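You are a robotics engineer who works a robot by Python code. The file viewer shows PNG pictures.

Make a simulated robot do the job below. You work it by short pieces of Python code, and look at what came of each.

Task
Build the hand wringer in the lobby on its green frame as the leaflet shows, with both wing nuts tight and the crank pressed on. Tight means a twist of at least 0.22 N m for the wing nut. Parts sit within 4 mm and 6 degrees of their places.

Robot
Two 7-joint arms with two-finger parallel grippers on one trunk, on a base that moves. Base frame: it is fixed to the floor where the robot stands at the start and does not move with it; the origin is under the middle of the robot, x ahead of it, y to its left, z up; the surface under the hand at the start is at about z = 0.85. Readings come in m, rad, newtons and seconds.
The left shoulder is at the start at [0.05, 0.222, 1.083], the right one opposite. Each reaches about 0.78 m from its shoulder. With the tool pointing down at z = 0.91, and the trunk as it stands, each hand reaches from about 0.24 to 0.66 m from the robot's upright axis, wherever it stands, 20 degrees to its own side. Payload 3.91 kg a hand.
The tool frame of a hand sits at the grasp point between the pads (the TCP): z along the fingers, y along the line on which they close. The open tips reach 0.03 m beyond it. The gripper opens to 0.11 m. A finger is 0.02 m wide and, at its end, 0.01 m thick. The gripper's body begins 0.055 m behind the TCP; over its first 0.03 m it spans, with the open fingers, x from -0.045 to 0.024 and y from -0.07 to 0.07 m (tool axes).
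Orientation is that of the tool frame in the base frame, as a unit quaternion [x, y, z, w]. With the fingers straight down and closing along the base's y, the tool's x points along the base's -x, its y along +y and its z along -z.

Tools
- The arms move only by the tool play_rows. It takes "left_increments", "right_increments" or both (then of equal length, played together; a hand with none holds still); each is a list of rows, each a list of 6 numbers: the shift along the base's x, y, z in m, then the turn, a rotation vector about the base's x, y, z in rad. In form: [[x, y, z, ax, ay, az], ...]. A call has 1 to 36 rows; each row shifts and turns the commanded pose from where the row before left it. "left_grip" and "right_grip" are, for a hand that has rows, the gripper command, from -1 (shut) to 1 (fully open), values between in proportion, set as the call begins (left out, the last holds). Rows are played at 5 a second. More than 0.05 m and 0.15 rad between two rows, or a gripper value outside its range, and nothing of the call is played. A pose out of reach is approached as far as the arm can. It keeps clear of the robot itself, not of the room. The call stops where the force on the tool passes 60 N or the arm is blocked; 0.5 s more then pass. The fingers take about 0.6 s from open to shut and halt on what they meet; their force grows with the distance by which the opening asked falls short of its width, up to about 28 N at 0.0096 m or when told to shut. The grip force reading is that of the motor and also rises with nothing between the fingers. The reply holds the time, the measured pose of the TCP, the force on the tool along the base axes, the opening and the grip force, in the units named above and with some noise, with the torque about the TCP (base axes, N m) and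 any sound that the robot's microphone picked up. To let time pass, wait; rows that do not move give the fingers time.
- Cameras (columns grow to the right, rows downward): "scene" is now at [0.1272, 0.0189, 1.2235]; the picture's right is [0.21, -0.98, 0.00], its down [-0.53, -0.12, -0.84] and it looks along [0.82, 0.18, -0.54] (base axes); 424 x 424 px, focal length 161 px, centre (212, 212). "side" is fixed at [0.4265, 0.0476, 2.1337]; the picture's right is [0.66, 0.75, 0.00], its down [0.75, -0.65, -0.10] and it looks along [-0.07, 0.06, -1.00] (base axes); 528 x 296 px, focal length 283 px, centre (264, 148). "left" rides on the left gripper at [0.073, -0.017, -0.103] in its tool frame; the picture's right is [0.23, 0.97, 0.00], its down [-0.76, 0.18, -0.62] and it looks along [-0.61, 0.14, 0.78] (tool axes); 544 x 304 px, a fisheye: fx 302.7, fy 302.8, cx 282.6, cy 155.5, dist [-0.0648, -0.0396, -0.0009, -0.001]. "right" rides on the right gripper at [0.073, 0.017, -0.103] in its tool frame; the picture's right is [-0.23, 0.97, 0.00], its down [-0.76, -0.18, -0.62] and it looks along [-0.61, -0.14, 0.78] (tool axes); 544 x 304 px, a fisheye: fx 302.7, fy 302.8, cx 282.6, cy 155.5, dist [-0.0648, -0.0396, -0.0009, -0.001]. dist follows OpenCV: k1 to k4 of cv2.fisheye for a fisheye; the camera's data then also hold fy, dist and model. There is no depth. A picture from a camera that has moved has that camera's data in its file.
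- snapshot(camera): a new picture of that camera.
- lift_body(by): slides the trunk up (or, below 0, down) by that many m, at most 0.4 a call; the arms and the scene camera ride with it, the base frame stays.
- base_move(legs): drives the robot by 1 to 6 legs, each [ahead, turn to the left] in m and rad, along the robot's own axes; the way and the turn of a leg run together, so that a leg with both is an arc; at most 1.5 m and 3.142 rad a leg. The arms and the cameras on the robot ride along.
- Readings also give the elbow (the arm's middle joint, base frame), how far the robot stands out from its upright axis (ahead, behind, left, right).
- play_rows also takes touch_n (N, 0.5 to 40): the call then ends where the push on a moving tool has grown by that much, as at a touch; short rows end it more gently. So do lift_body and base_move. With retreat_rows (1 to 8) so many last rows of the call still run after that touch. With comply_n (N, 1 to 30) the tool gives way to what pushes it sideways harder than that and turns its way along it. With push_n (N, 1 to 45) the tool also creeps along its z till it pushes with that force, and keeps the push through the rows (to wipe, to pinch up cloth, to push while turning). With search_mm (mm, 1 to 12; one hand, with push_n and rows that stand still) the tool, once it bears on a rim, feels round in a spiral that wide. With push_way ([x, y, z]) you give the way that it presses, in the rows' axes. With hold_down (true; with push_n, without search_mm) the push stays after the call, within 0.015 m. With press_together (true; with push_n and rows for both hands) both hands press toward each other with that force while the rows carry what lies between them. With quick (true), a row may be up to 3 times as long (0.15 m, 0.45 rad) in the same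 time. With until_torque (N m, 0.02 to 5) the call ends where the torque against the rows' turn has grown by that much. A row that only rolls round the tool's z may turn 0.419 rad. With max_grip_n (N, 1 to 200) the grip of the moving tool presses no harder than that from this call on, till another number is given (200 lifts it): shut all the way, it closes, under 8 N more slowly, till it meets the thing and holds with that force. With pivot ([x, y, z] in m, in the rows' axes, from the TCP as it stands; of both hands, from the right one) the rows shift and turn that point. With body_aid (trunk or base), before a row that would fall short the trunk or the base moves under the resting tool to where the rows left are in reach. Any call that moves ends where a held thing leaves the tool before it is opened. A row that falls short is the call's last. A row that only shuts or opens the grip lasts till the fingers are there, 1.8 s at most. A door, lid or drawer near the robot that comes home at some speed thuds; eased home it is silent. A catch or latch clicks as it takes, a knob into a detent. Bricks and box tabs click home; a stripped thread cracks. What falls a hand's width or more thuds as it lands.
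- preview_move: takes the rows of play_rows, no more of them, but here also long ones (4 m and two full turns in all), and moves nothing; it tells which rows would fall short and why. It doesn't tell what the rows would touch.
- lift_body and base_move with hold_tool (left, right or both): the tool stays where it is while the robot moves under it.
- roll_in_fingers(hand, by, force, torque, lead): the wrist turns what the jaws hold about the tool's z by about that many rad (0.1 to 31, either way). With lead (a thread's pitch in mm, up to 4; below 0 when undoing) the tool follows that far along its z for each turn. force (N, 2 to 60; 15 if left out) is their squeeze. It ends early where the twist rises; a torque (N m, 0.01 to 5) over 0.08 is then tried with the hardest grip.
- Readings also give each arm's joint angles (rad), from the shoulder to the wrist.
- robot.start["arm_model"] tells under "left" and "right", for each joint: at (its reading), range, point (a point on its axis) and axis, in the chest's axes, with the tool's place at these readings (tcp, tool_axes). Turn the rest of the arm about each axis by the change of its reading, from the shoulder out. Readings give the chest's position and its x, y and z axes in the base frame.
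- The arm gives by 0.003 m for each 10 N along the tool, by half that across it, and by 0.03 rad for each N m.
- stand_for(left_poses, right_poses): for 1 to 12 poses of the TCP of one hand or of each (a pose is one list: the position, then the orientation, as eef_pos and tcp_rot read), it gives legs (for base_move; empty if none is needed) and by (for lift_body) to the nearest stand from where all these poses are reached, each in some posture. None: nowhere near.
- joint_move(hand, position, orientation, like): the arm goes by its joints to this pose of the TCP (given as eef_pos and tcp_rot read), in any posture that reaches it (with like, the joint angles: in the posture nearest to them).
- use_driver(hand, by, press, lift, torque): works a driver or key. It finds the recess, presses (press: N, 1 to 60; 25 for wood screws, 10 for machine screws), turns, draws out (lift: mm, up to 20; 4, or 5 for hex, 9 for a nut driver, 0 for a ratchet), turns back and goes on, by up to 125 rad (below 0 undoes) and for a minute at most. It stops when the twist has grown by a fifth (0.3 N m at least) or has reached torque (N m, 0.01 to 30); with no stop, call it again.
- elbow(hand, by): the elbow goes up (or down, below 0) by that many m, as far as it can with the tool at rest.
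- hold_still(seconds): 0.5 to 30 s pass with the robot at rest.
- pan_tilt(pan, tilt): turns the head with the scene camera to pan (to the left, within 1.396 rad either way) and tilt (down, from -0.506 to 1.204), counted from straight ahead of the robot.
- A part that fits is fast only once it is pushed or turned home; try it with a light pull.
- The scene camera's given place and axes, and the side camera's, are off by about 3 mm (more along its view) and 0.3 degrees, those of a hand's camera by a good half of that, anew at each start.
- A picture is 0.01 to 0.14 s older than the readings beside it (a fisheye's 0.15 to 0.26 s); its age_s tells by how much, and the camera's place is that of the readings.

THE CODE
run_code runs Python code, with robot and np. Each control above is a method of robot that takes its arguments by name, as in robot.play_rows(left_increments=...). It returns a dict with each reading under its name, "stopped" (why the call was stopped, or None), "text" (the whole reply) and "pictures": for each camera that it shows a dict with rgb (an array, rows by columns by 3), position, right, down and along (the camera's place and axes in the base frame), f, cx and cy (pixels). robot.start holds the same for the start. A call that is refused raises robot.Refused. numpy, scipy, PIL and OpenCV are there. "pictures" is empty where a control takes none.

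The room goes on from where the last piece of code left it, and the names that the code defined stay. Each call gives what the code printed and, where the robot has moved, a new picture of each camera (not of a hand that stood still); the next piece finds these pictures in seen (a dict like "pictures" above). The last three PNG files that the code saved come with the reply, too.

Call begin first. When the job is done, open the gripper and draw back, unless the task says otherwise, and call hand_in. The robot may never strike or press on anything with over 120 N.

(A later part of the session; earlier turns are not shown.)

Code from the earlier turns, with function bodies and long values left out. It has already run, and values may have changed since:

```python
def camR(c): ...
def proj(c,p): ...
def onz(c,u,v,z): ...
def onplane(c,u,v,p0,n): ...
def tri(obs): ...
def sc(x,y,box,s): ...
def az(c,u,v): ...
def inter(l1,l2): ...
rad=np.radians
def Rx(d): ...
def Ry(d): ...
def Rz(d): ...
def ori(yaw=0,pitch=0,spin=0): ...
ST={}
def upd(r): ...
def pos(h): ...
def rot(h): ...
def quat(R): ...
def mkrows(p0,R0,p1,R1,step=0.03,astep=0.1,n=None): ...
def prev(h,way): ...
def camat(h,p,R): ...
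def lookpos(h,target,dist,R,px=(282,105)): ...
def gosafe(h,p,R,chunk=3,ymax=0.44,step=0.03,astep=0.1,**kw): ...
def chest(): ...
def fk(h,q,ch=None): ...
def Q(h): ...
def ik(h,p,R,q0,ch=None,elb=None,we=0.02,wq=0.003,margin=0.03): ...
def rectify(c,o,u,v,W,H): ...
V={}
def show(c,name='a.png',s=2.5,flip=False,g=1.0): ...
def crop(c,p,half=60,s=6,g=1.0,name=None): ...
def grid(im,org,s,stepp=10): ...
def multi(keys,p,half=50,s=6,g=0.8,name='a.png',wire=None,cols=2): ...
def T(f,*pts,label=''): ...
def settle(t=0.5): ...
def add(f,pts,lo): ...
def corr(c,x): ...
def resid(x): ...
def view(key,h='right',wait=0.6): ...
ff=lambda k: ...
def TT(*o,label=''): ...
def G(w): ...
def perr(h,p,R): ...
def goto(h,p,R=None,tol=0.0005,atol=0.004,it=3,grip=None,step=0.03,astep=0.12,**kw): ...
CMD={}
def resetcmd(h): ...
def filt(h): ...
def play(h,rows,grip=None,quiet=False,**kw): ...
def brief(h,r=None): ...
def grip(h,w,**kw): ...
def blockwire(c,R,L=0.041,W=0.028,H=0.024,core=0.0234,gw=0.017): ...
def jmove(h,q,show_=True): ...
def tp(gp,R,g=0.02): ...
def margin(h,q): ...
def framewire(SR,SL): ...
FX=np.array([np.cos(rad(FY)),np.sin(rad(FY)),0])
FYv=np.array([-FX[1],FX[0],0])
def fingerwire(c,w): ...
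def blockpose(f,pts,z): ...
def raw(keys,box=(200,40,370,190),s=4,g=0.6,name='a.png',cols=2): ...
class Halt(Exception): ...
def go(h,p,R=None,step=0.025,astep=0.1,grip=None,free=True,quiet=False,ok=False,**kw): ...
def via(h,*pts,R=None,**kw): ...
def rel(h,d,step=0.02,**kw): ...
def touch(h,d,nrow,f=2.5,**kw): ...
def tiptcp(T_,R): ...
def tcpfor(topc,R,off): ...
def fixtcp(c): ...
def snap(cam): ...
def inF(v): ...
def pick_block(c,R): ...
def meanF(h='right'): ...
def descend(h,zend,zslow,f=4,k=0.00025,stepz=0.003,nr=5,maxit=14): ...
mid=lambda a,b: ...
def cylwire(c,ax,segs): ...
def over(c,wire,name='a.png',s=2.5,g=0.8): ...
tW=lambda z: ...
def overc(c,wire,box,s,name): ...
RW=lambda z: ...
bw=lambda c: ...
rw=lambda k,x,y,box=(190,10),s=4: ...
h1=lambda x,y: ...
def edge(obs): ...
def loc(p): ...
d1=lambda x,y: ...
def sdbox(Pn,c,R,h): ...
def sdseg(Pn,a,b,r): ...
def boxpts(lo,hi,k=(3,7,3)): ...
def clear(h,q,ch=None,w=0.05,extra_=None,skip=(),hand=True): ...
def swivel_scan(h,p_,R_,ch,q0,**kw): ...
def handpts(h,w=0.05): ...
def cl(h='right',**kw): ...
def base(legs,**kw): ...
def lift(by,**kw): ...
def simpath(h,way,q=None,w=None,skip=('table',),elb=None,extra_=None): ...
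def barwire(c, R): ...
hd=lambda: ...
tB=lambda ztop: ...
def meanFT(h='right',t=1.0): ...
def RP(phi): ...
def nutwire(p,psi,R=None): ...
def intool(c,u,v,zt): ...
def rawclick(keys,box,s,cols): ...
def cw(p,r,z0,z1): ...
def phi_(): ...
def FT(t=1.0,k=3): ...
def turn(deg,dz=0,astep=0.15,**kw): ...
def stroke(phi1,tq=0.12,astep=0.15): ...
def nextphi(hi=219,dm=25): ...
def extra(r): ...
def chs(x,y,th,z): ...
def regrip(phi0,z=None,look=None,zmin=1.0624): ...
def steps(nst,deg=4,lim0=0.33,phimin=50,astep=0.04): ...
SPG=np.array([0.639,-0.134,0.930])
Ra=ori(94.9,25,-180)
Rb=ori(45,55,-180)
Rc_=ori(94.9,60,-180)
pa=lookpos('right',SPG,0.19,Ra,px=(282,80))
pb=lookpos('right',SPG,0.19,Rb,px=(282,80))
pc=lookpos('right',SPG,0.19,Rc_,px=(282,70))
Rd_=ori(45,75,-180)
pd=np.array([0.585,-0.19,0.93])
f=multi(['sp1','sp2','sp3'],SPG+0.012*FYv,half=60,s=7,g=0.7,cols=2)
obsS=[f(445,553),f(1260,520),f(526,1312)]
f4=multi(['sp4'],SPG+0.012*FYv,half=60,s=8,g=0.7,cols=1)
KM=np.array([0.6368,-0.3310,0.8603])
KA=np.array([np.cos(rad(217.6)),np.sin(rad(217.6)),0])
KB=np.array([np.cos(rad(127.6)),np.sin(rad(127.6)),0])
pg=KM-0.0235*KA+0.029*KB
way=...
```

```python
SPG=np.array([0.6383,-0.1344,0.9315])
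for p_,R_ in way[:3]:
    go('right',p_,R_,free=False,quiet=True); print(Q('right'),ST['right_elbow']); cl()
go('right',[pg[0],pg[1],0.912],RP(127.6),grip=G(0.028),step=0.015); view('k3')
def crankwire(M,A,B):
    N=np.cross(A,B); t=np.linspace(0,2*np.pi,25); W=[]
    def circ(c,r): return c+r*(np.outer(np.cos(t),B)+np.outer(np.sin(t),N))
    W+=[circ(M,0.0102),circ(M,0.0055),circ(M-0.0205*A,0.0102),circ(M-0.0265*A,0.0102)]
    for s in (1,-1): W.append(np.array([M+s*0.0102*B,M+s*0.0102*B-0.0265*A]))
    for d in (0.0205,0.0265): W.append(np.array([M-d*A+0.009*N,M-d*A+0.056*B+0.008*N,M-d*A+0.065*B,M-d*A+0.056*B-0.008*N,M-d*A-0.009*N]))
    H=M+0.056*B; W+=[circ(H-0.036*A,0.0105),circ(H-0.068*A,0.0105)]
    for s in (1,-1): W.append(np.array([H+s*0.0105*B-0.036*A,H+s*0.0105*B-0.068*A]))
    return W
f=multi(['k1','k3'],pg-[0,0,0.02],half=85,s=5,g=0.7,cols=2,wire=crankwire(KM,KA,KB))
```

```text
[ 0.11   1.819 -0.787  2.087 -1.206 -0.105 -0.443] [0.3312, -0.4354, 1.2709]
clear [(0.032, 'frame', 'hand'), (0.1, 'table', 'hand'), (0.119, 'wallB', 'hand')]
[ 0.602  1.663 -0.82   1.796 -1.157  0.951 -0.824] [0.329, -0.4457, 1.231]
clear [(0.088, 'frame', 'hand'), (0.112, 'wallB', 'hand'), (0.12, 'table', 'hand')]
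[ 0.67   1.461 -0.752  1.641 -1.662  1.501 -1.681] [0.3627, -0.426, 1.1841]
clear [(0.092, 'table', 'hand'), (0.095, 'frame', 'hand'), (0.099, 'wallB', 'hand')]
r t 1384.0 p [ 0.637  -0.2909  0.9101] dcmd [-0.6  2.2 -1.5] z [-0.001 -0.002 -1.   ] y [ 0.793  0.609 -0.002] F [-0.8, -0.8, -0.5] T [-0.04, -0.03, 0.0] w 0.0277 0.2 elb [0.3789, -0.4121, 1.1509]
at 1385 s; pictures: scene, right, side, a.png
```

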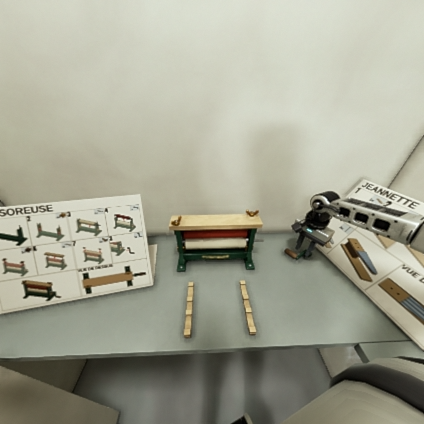

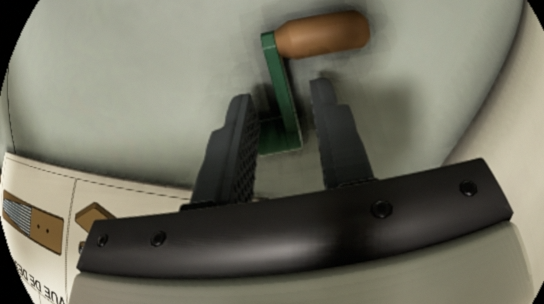

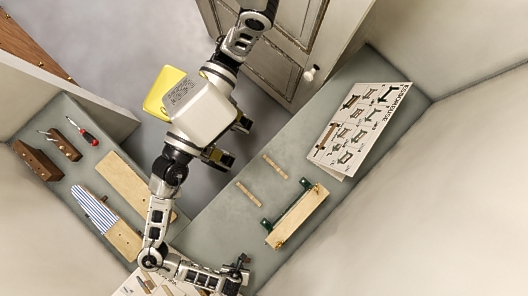

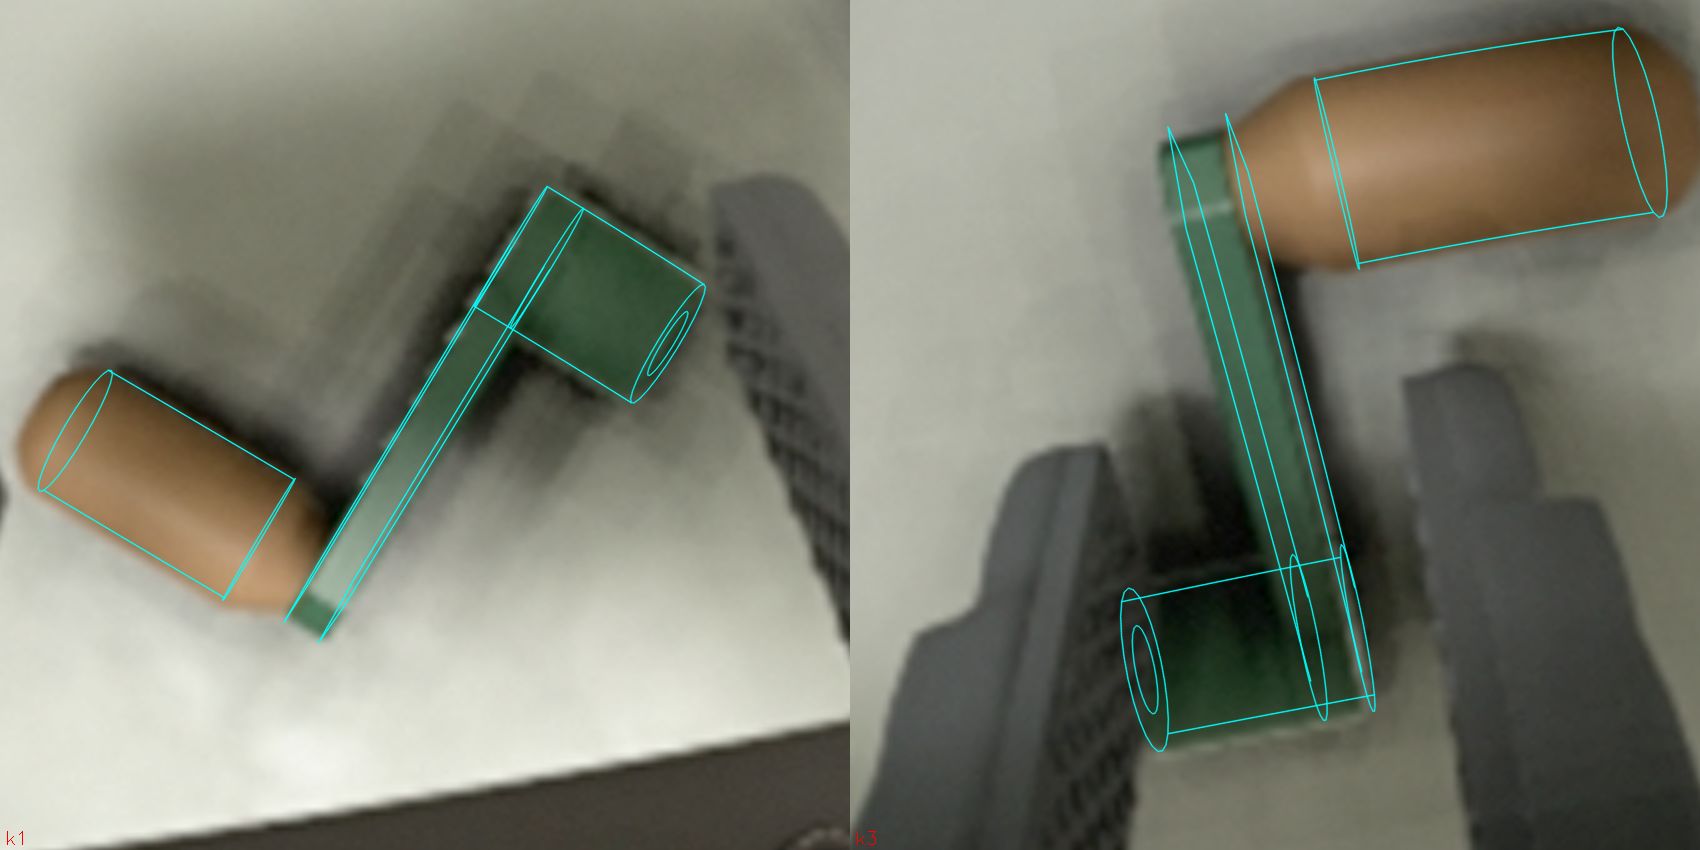

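```python
pg2=pg+0.001*KA
go('right',[pg2[0],pg2[1],0.89],RP(127.6),step=0.008,touch_n=4)
go('right',[pg2[0],pg2[1],0.8818],RP(127.6),step=0.003,touch_n=3)
play('right',[[0]*6]*2,grip=G(0.012),quiet=True); grip('right',0)
view('k4')
rel('right',[0,0,0.012],step=0.004); view('k5',wait=1.5); print(FT())
raw(['k4','k5'],box=(200,20,400,200),s=4,g=0.7,cols=2)
pp=np.array([0.53,-0.27,0.8818])
way=[([pg2[0]-0.02,pg2[1]+0.005,0.905],RP(127.6)),([0.57,-0.275,0.905],RP(90)),([pp[0],pp[1],0.905],RP(4.9)),(pp,RP(4.9))]
simpath('right',way)
```

```text
r t 1386.5 p [ 0.6363 -0.2938  0.8894] dcmd [-0.5  0.4 -0.5] z [-0.001 -0.002 -1.   ] y [ 0.793  0.609 -0.002] F [-0.2, 0.9, 0.2] T [0.0, -0.01, -0.03] w 0.0277 0.1 elb [0.3811, -0.4067, 1.1446] 
r t 1387.9 p [ 0.6368 -0.2936  0.8816] dcmd [-0.1  0.6 -0.2] z [-0.001 -0.002 -1.   ] y [ 0.793  0.609 -0.002] F [-0.2, 0.7, 0.7] T [0.0, 0.02, 0.01] w 0.0277 0.0 elb [0.3799, -0.4059, 1.146] 
r t 1390.0 p [ 0.6368 -0.2936  0.8818] dcmd [-0.1  0.6  0. ] z [-0.001 -0.002 -1.   ] y [ 0.793  0.609 -0.002] F [-0.7, 0.0, 0.0] T [0.01, -0.01, 0.01] w 0.0061 28.8 elb [0.3799, -0.4059, 1.146] 
r t 1392.4 p [ 0.6359 -0.2949  0.8956] dcmd [-0.8 -0.6  1.5] z [-0.001 -0.002 -1.   ] y [ 0.793  0.609 -0.002] F [0.3, -0.1, -1.2] T [-0.04, 0.0, 0.02] w 0.0061 27.8 elb [0.3812, -0.4091, 1.1514] 
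(array([-0.01, -0.16, -0.92]), array([-0.003, -0.007, -0.003]))
[ 0.617 -0.289  0.905] err 0.0 elb [ 0.37 -0.42  1.16] lim 6 0.67 worst (0.085, 'frame', 'hand') end [(0.085, 'frame', 'hand'), (0.092, 'leaflet2', 'hand'), (0.1, 'wallB', 'hand')]
[ 0.57  -0.275  0.905] err 0.0 elb [ 0.35 -0.43  1.19] lim 4 0.7 worst (0.068, 'frame', 'hand') end [(0.068, 'frame', 'hand'), (0.119, 'leaflet2', 'hand'), (0.149, 'wallB', 'hand')]
[ 0.53  -0.27   0.905] err 0.0 elb [ 0.33 -0.44  1.22] lim 4 0.54 worst (0.072, 'frame', 'hand') end [(0.118, 'frame', 'hand'), (0.127, 'leaflet2', 'hand'), (0.147, 'wallB', 'hand')]
[ 0.53  -0.27   0.882] err 0.0 elb [ 0.34 -0.44  1.21] lim 4 0.57 worst (0.115, 'leaflet2', 'hand') end [(0.115, 'leaflet2', 'hand'), (0.119, 'frame', 'hand'), (0.147, 'wallB', 'hand')]
at 1396 s; pictures: scene, right, side, a.png
```

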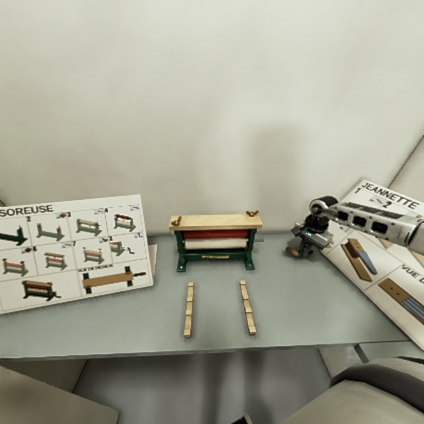

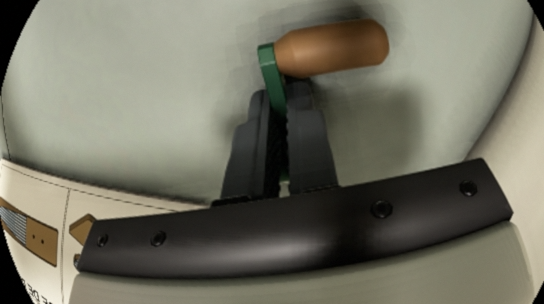

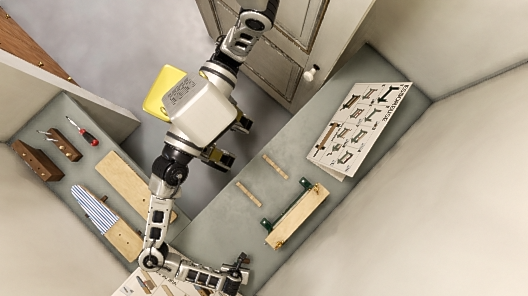

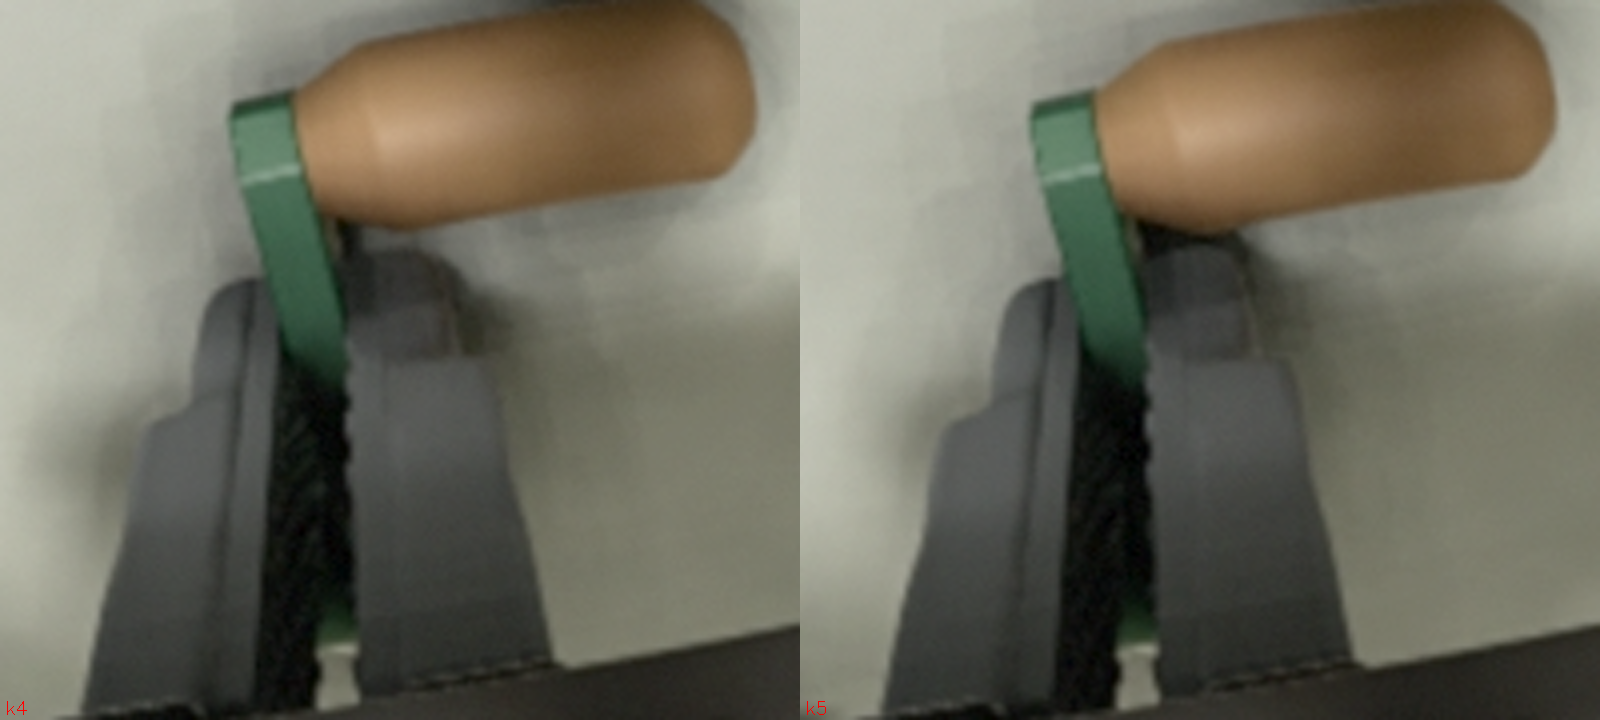

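```python
for p_,R_ in way[:3]: go('right',p_,R_,step=0.015,free=False,quiet=True)
go('right',[pp[0],pp[1],0.887],RP(4.9),step=0.006)
st=touch('right',[0,0,-0.001],9,f=1.8); print(FT(0.6))
grip('right',0.028); resetcmd('right')
rel('right',[0,0,0.035],step=0.01)
KA=FYv.copy(); KB=FX.copy(); KM=np.array([pp[0],pp[1],0.8603])+0.0235*KA-0.029*KB
view('k6')
go('right',lookpos('right',KM,0.175,RP(94.9),px=(282,95))+[0,0,0.0],RP(94.9),grip=G(0.05)); view('k7')
f=multi(['k6','k7'],KM-0.025*KA+0.025*KB,half=85,s=5,g=0.7,cols=2,wire=crankwire(KM,KA,KB))
```

```text
r t 1403.6 p [ 0.5276 -0.2712  0.8871] dcmd [-1.9 -1.   0.1] z [ 0.    -0.002 -1.   ] y [ 0.088 -0.996  0.002] F [0.1, -0.1, -1.0] T [0.0, 0.03, -0.01] w 0.0061 27.9 elb [0.3364, -0.4423, 1.2143] 
  >>    stopped in row 7 (right hand): the force on the tool changed by as much as was asked; the commanded pose now lies on the row's line, as far along as the tool got
r t 1406.1 p [ 0.5294 -0.2724  0.882 ] dcmd [0.1 0.  0. ] z [ 0.    -0.002 -1.   ] y [ 0.088 -0.996  0.002] F [0.0, -0.7, -0.4] T [0.0, 0.01, 0.01] w 0.0061 27.9 elb [0.3398, -0.4393, 1.2105] 
(array([-0.15, -0.3 , -0.07]), array([ 0.02 ,  0.007, -0.013]))
r t 1409.0 p [ 0.5291 -0.2723  0.882 ] dcmd [-0.2  0.1  0. ] z [ 0.    -0.002 -1.   ] y [ 0.088 -0.996  0.002] F [0.6, 0.6, 0.3] T [-0.02, 0.0, -0.02] w 0.0284 0.0 elb [0.3388, -0.4372, 1.2105] 
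r t 1410.7 p [ 0.5271 -0.2715  0.9171] dcmd [-1.   0.4  0. ] z [ 0.    -0.002 -1.   ] y [ 0.088 -0.996  0.002] F [-0.1, 1.1, 0.8] T [-0.01, 0.05, -0.01] w 0.0284 0.0 elb [0.3323, -0.4434, 1.2264] 
r t 1415.3 p [ 0.5012 -0.2431  0.914 ] dcmd [ 0.6 -0.5 -0.1] z [ 0.    -0.003 -1.   ] y [ 0.997  0.081 -0.   ] F [0.3, 1.0, 0.9] T [-0.01, 0.02, 0.01] w 0.0502 0.1 elb [0.3343, -0.4401, 1.2275]
at 1416 s; pictures: scene, right, side, a.png
```

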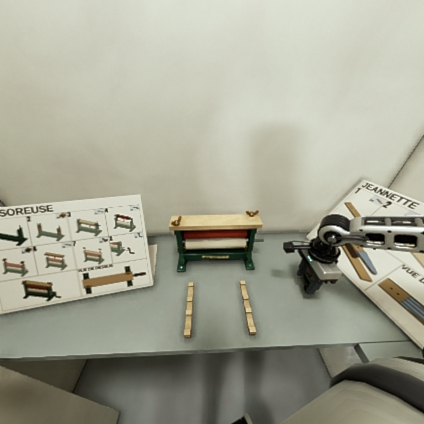

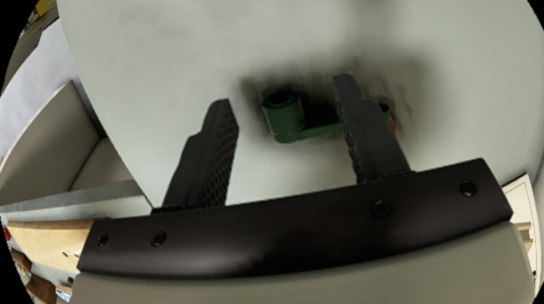

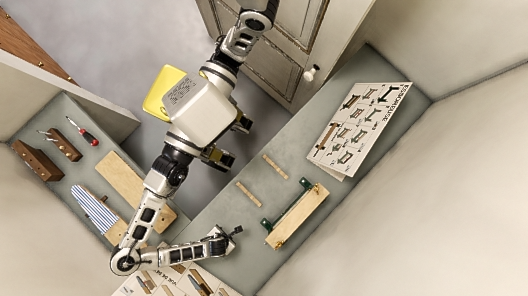

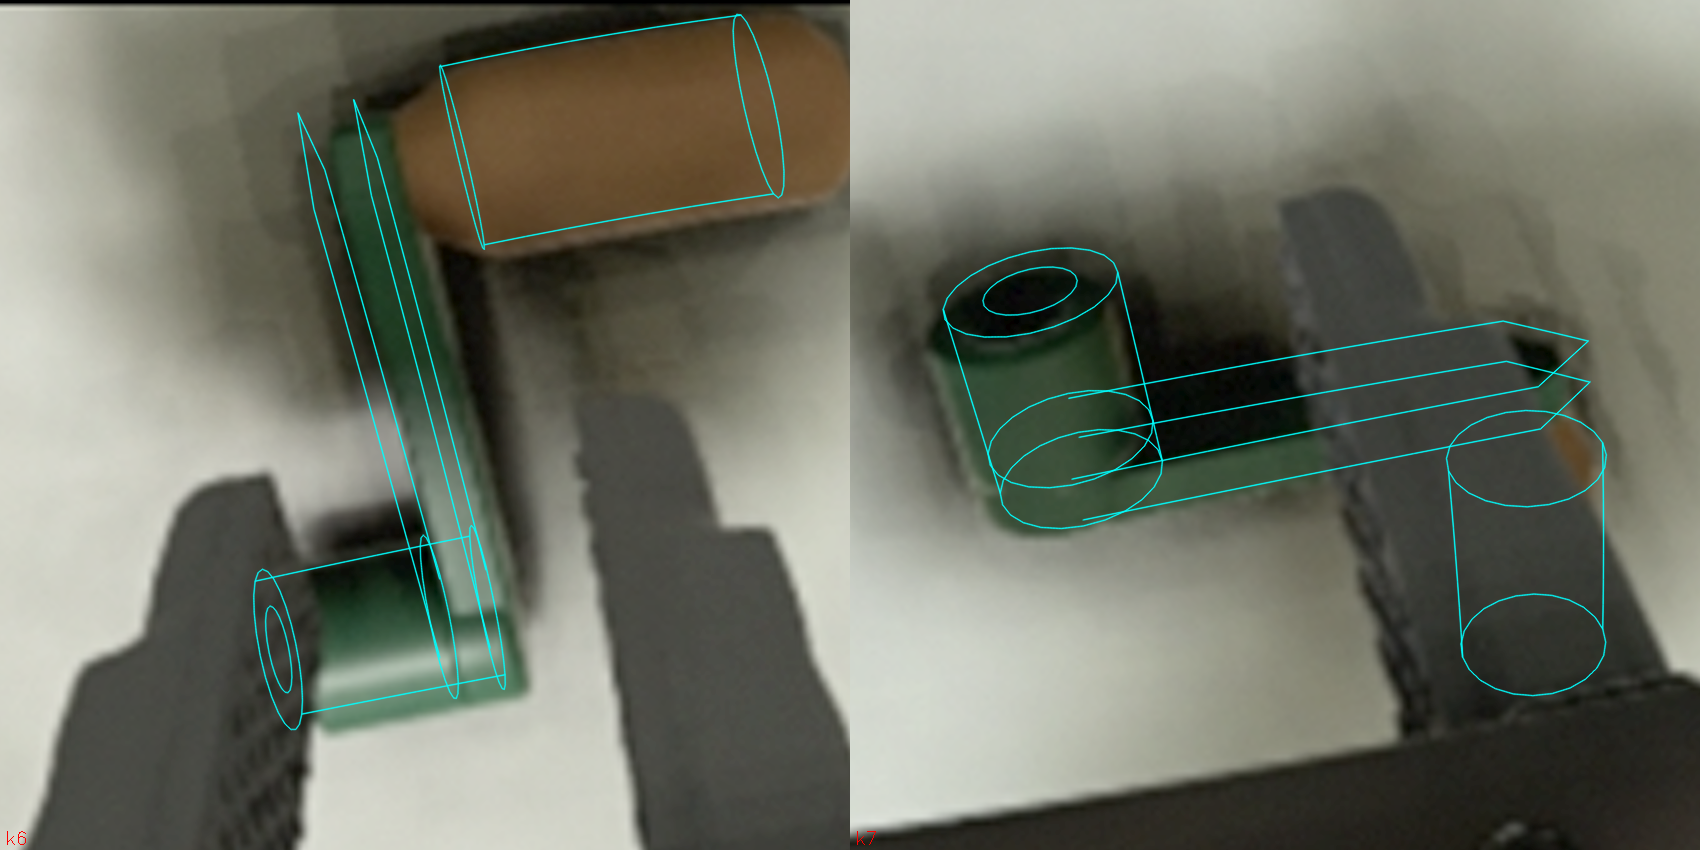

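```python
KM=KM-0.0027*KA-0.0015*KB
Rq=ori(94.9,-22,-180); pq=lookpos('right',KM,0.19,Rq,px=(282,80)); print(pq,camat('right',pq,Rq)['position'])
RG=ori(94.9,22,-180)
pr=lookpos('right',KM-0.01*KA,0.17,RG,px=(282,90)); print(pr)
simpath('right',[(pq,Rq),(pr,RG)],skip=())
go('right',pq,Rq,grip=G(0.07)); view('k8')
go('right',pr,RG); view('k9')
f=multi(['k8','k9'],KM-0.015*KA+0.015*KB,half=70,s=6,g=0.6,cols=2,wire=crankwire(KM,KA,KB))
multi(['k8'],KM,half=30,s=14,g=0.5,cols=1,name='b.png');
```

```text
[ 0.4966 -0.2207  0.9246] [ 0.5045 -0.1158  0.9927]
[ 0.5009 -0.279   0.908 ]
[ 0.497 -0.221  0.925] err 0.0 elb [ 0.37 -0.41  1.14] lim 6 0.21 worst (0.037, 'table', 'hand') end [(0.043, 'table', 'hand'), (0.073, 'frame', 'hand'), (0.127, 'leaflet2', 'elbow')]
[ 0.501 -0.279  0.908] err 0.0 elb [ 0.3  -0.45  1.26] lim 4 0.6 worst (0.026, 'table', 'hand') end [(0.026, 'table', 'hand'), (0.113, 'leaflet2', 'hand'), (0.136, 'frame', 'hand')]
r t 1417.6 p [ 0.4984 -0.2186  0.9247] dcmd [1.3 1.6 0.1] z [ 0.026 -0.373 -0.928] y [ 0.996  0.086 -0.007] F [0.7, 0.1, -0.2] T [-0.01, -0.01, 0.0] w 0.0701 0.0 elb [0.3742, -0.4088, 1.1394] 
r t 1420.7 p [ 0.5024 -0.2794  0.908 ] dcmd [ 1.2 -0.3  0. ] z [-0.032  0.375 -0.926] y [0.996 0.088 0.001] F [0.2, 0.2, 0.1] T [-0.01, -0.01, 0.0] w 0.0701 0.1 elb [0.3076, -0.4493, 1.2695]
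at 1421 s; pictures: scene, right, side, a.png, b.png
```

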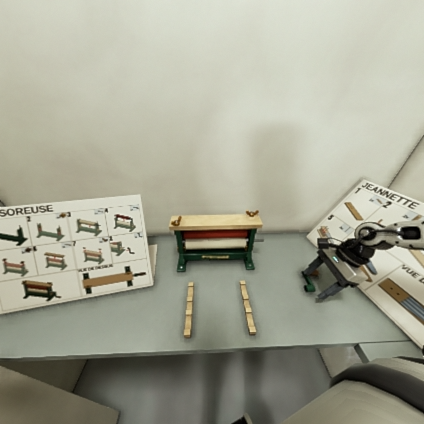

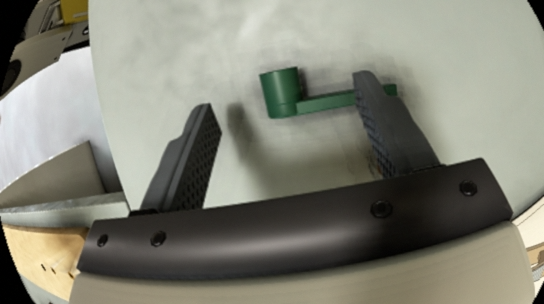

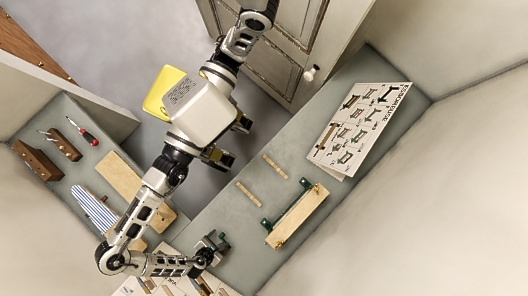

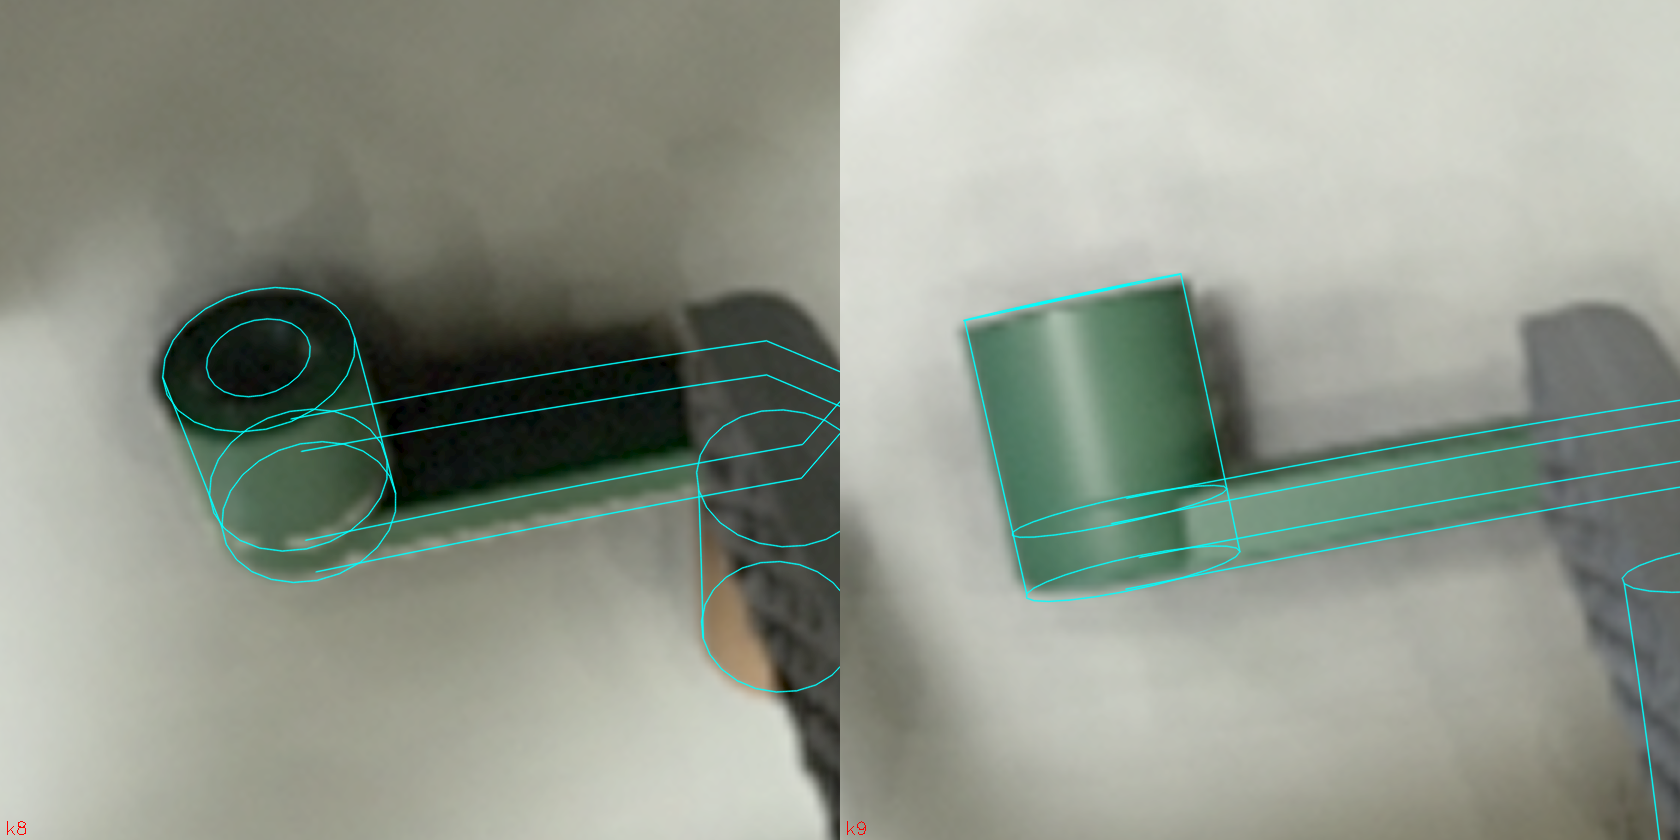

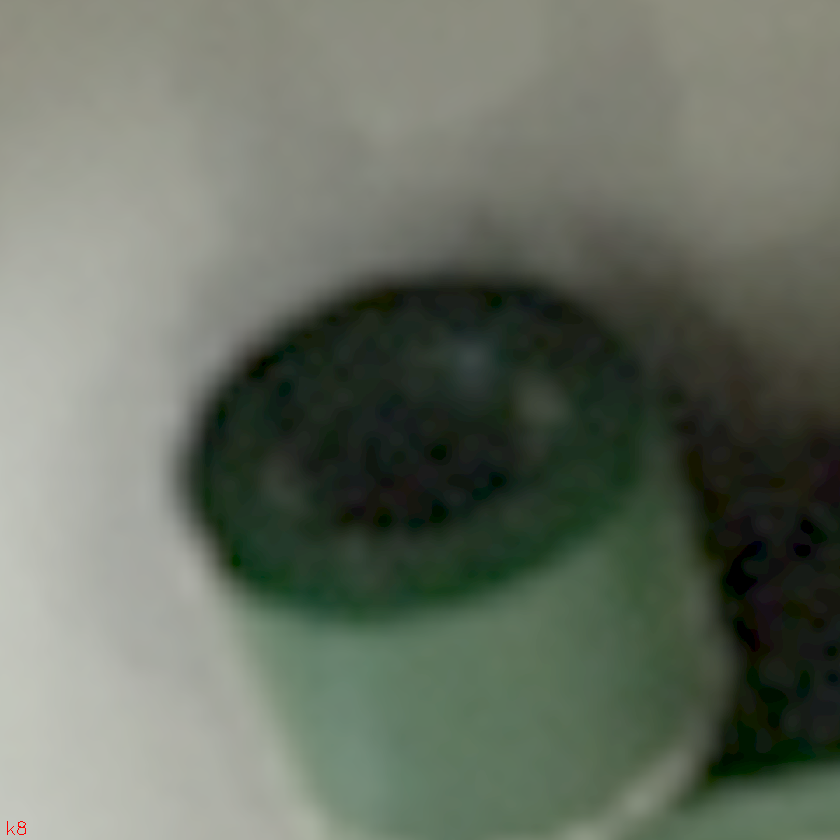

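```python
KM=KM-0.0004*KA
zt=RG[:,2]
pgr=KM-0.0045*KA-0.0235*zt; print(pgr)
go('right',pgr-0.03*zt,RG,grip=G(0.034),step=0.01)
go('right',pgr-0.016*zt,RG,step=0.005); view('ka')
f=multi(['ka'],KM-0.01*KA,half=60,s=8,g=0.6,cols=1,wire=crankwire(KM,KA,KB))
c=V['ka']; print(c['tcp'],CMD['right'][0])
```

```text
[ 0.499  -0.2655  0.8821]
r t 1422.4 p [ 0.5011 -0.2773  0.9093] dcmd [ 0.9 -0.5 -0.5] z [-0.032  0.372 -0.928] y [0.996 0.088 0.001] F [-0.2, 0.2, 0.1] T [-0.01, -0.03, -0.01] w 0.0345 0.1 elb [0.3053, -0.4445, 1.2714] 
r t 1423.8 p [ 0.5003 -0.2731  0.9005] dcmd [ 0.6 -1.3  2.9] z [-0.027  0.371 -0.928] y [0.996 0.084 0.005] F [-2.0, -2.7, 8.3] T [-0.07, -0.13, -0.03] w 0.034 0.1 elb [0.3093, -0.4475, 1.2655] 
[ 0.4985 -0.273   0.9001] [ 0.4997 -0.2718  0.8976]
at 1424 s; pictures: scene, right, side, a.png
```

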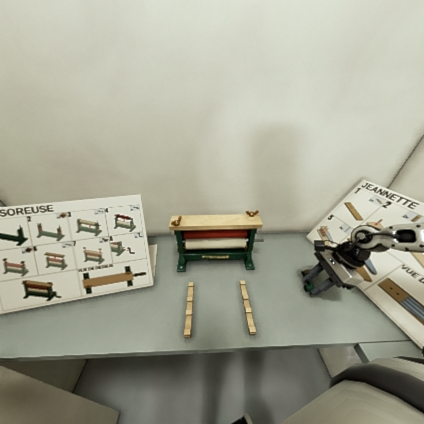

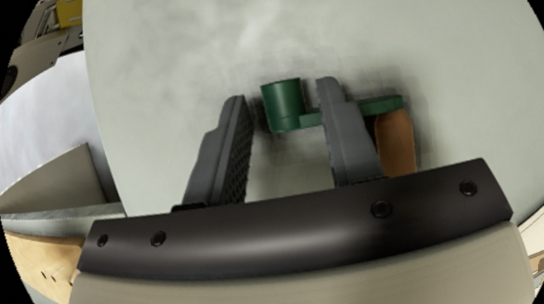

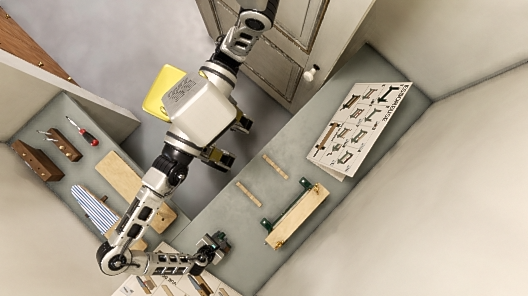

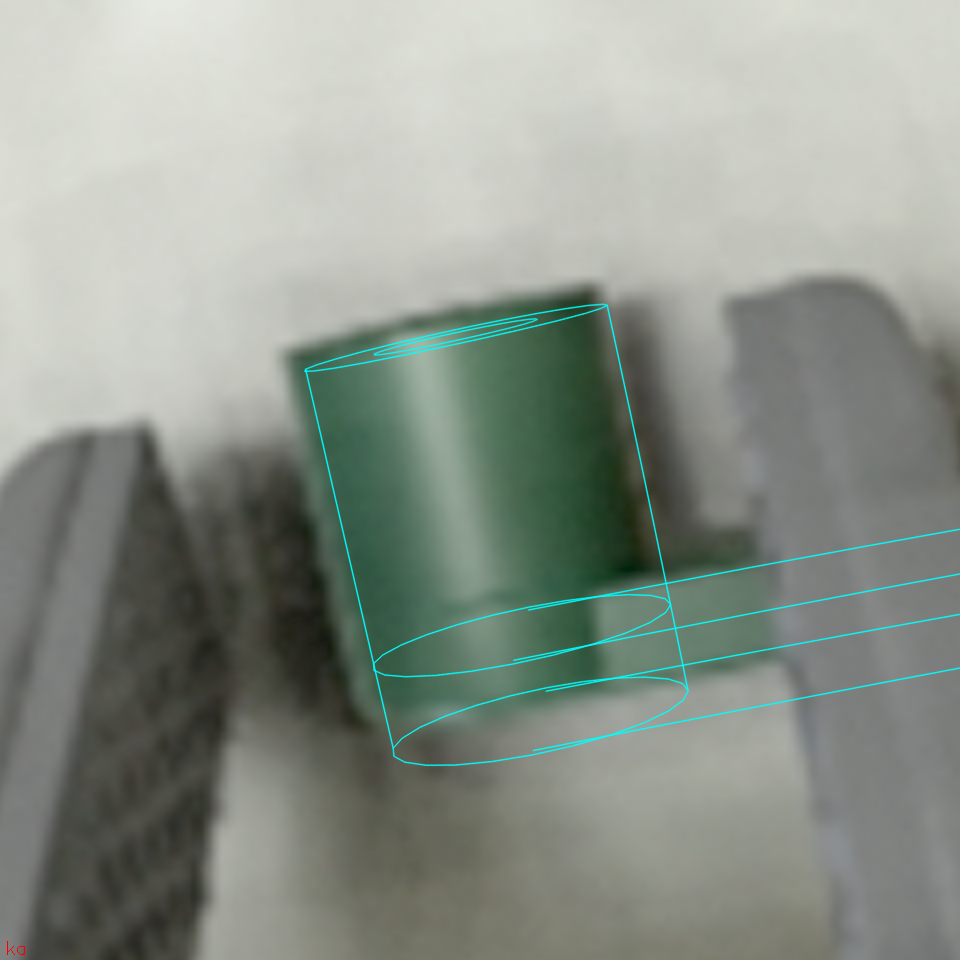

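```python
rel('right',-0.007*zt,step=0.004); 
rel('right',0.004*KA,step=0.004); resetcmd('right')
c=view('kb')
f=multi(['kb'],KM-0.01*KA,half=60,s=8,g=0.6,cols=1,wire=crankwire(KM,KA,KB))
print(c['tcp'],CMD['right'][0],FT(0.6))
```

```text
r t 1425.6 p [ 0.5011 -0.2756  0.9016] dcmd [ 1.  -0.9 -2. ] z [-0.032  0.378 -0.925] y [0.996 0.088 0.001] F [-0.4, 0.5, 1.0] T [0.01, -0.01, 0.01] w 0.0342 0.1 elb [0.3093, -0.4475, 1.2655] 
r t 1426.6 p [ 0.501  -0.2707  0.9024] dcmd [ 1. -0. -1.] z [-0.033  0.374 -0.927] y [ 0.996  0.088 -0.   ] F [0.7, 0.4, 0.4] T [0.02, -0.04, 0.0] w 0.0342 0.1 elb [0.3107, -0.444, 1.2613] 
[ 0.5003 -0.2703  0.9022] [ 0.501  -0.2707  0.9024] (array([-0.28,  0.38, -0.29]), array([-0.007, -0.01 ,  0.01 ]))
at 1429 s; pictures: scene, side, a.png
```

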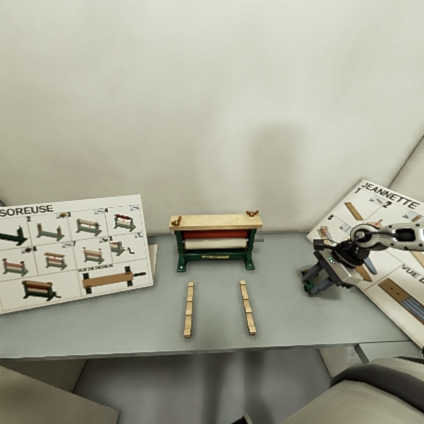

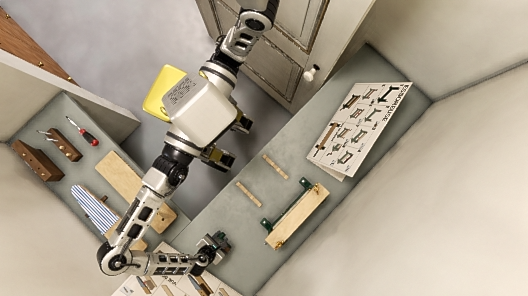

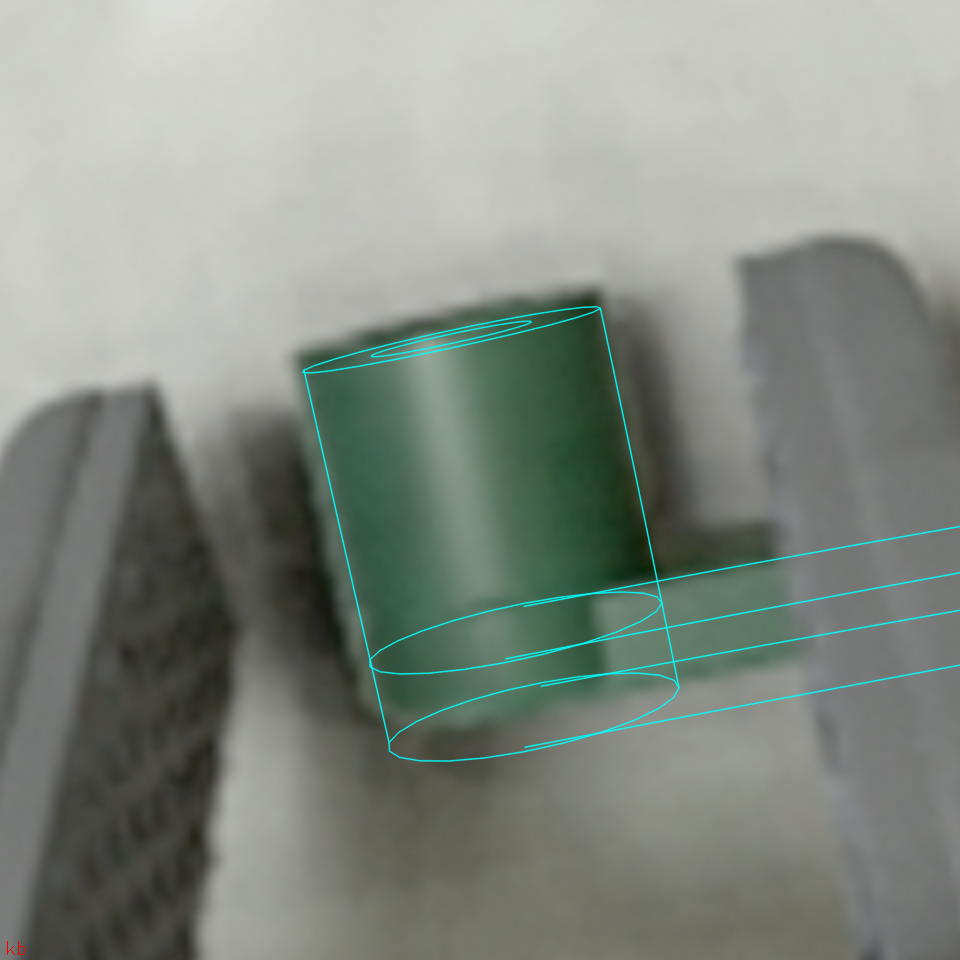

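```python
rel('right',-0.0012*KA-0.0012*KB,step=0.004)
for i in range(4):
    st=touch('right',0.0012*zt,7,f=2.0)
    if st: break
print(pos('right'),FT(0.6))
c=view('kc')
f=multi(['kc'],KM-0.01*KA,half=60,s=8,g=0.6,cols=1,wire=crankwire(KM+0.001*KA,KA,KB)); print(c['tcp'])
```

```text
r t 1429.8 p [ 0.4991 -0.2712  0.9022] dcmd [-0.4  0.4 -0.1] z [-0.033  0.374 -0.927] y [ 0.996  0.088 -0.   ] F [0.7, -1.1, 0.5] T [0.0, 0.02, 0.01] w 0.0342 0.0 elb [0.3119, -0.4441, 1.2661] 
r t 1432.2 p [ 0.4983 -0.2695  0.8963] dcmd [-0.9 -1.   1.8] z [-0.034  0.372 -0.927] y [ 0.996  0.088 -0.002] F [0.3, 0.0, 0.3] T [0.04, -0.02, 0.0] w 0.0342 0.0 elb [0.3149, -0.4432, 1.2612] 
r t 1434.3 p [ 0.5003 -0.2661  0.8883] dcmd [ 1.3 -0.8  1.6] z [-0.035  0.375 -0.926] y [ 0.996  0.088 -0.001] F [-0.3, 0.1, 0.0] T [-0.01, -0.04, 0.01] w 0.0342 0.1 elb [0.3176, -0.4457, 1.2566] 
  >>    stopped in row 7 (right hand): the force on the tool changed by as much as was asked; the commanded pose now lies on the row's line, as far along as the tool got
r t 1437.0 p [ 0.4995 -0.2632  0.8826] dcmd [0.1 0.  0. ] z [-0.033  0.374 -0.927] y [ 0.996  0.087 -0.   ] F [-0.7, 0.5, -0.4] T [-0.03, 0.0, -0.02] w 0.0342 0.0 elb [0.3196, -0.4458, 1.2486] 
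[ 0.4995 -0.2632  0.8826] (array([-0.12, -0.01,  0.04]), array([ 0.007, -0.023, -0.007]))
[ 0.4981 -0.262   0.8822]
at 1439 s; pictures: scene, right, side, a.png
```

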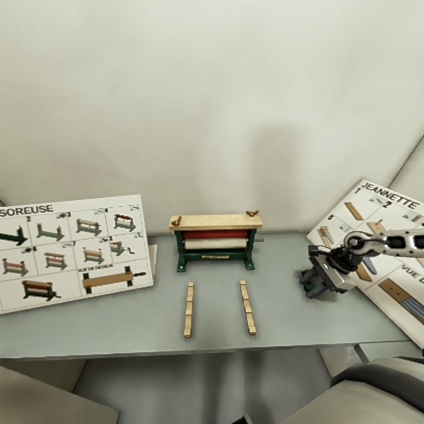

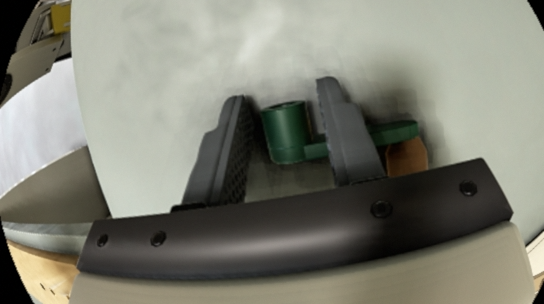

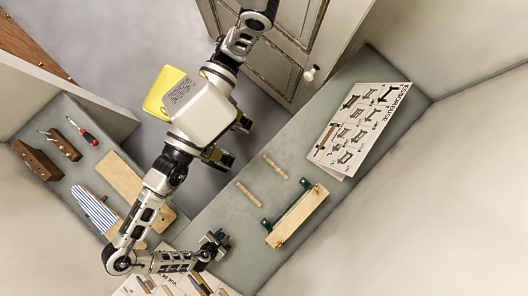

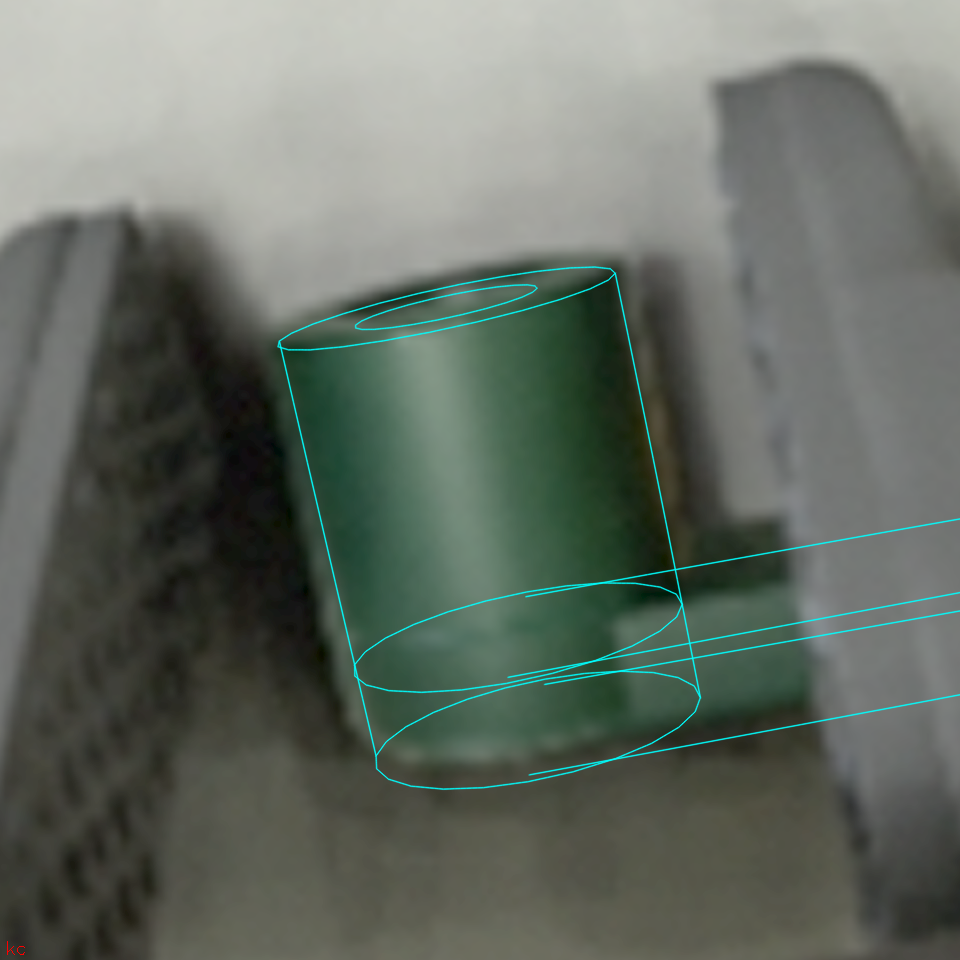

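```python
play('right',[np.r_[-0.0003*KB+[0,0,0.0002],0,0,0]],quiet=True)
play('right',[[0]*6]*2,grip=G(0.026),quiet=True); grip('right',0)
view('kd'); P_grip=np.mean([V['kd']['tcp'],pos('right'),V['kc']['tcp']],0)
rel('right',[0,0,0.010],step=0.004); view('ke',wait=0.5); view('kf',wait=8); print(FT(0.6),ST['right_gripper_width'])
raw(['kd','ke','kf'],box=(240,70,440,200),s=4,g=0.6,cols=2)
```

```text
r t 1441.6 p [ 0.4994 -0.2632  0.8826] dcmd [ 0.3  0.  -0.2] z [-0.035  0.375 -0.926] y [ 0.996  0.088 -0.001] F [-0.6, 0.3, -0.1] T [0.06, -0.02, 0.01] w 0.0212 28.2 elb [0.3196, -0.4458, 1.2486] 
r t 1443.7 p [ 0.4978 -0.2628  0.891 ] dcmd [-0.7  0.2 -0.9] z [-0.035  0.375 -0.926] y [ 0.996  0.088 -0.001] F [-0.9, -0.1, -1.0] T [0.02, 0.02, 0.02] w 0.0212 27.7 elb [0.3169, -0.4446, 1.2527] 
(array([ 0.26,  0.44, -1.16]), array([0.007, 0.033, 0.017])) 0.0212
at 1454 s; pictures: scene, right, side, a.png
```

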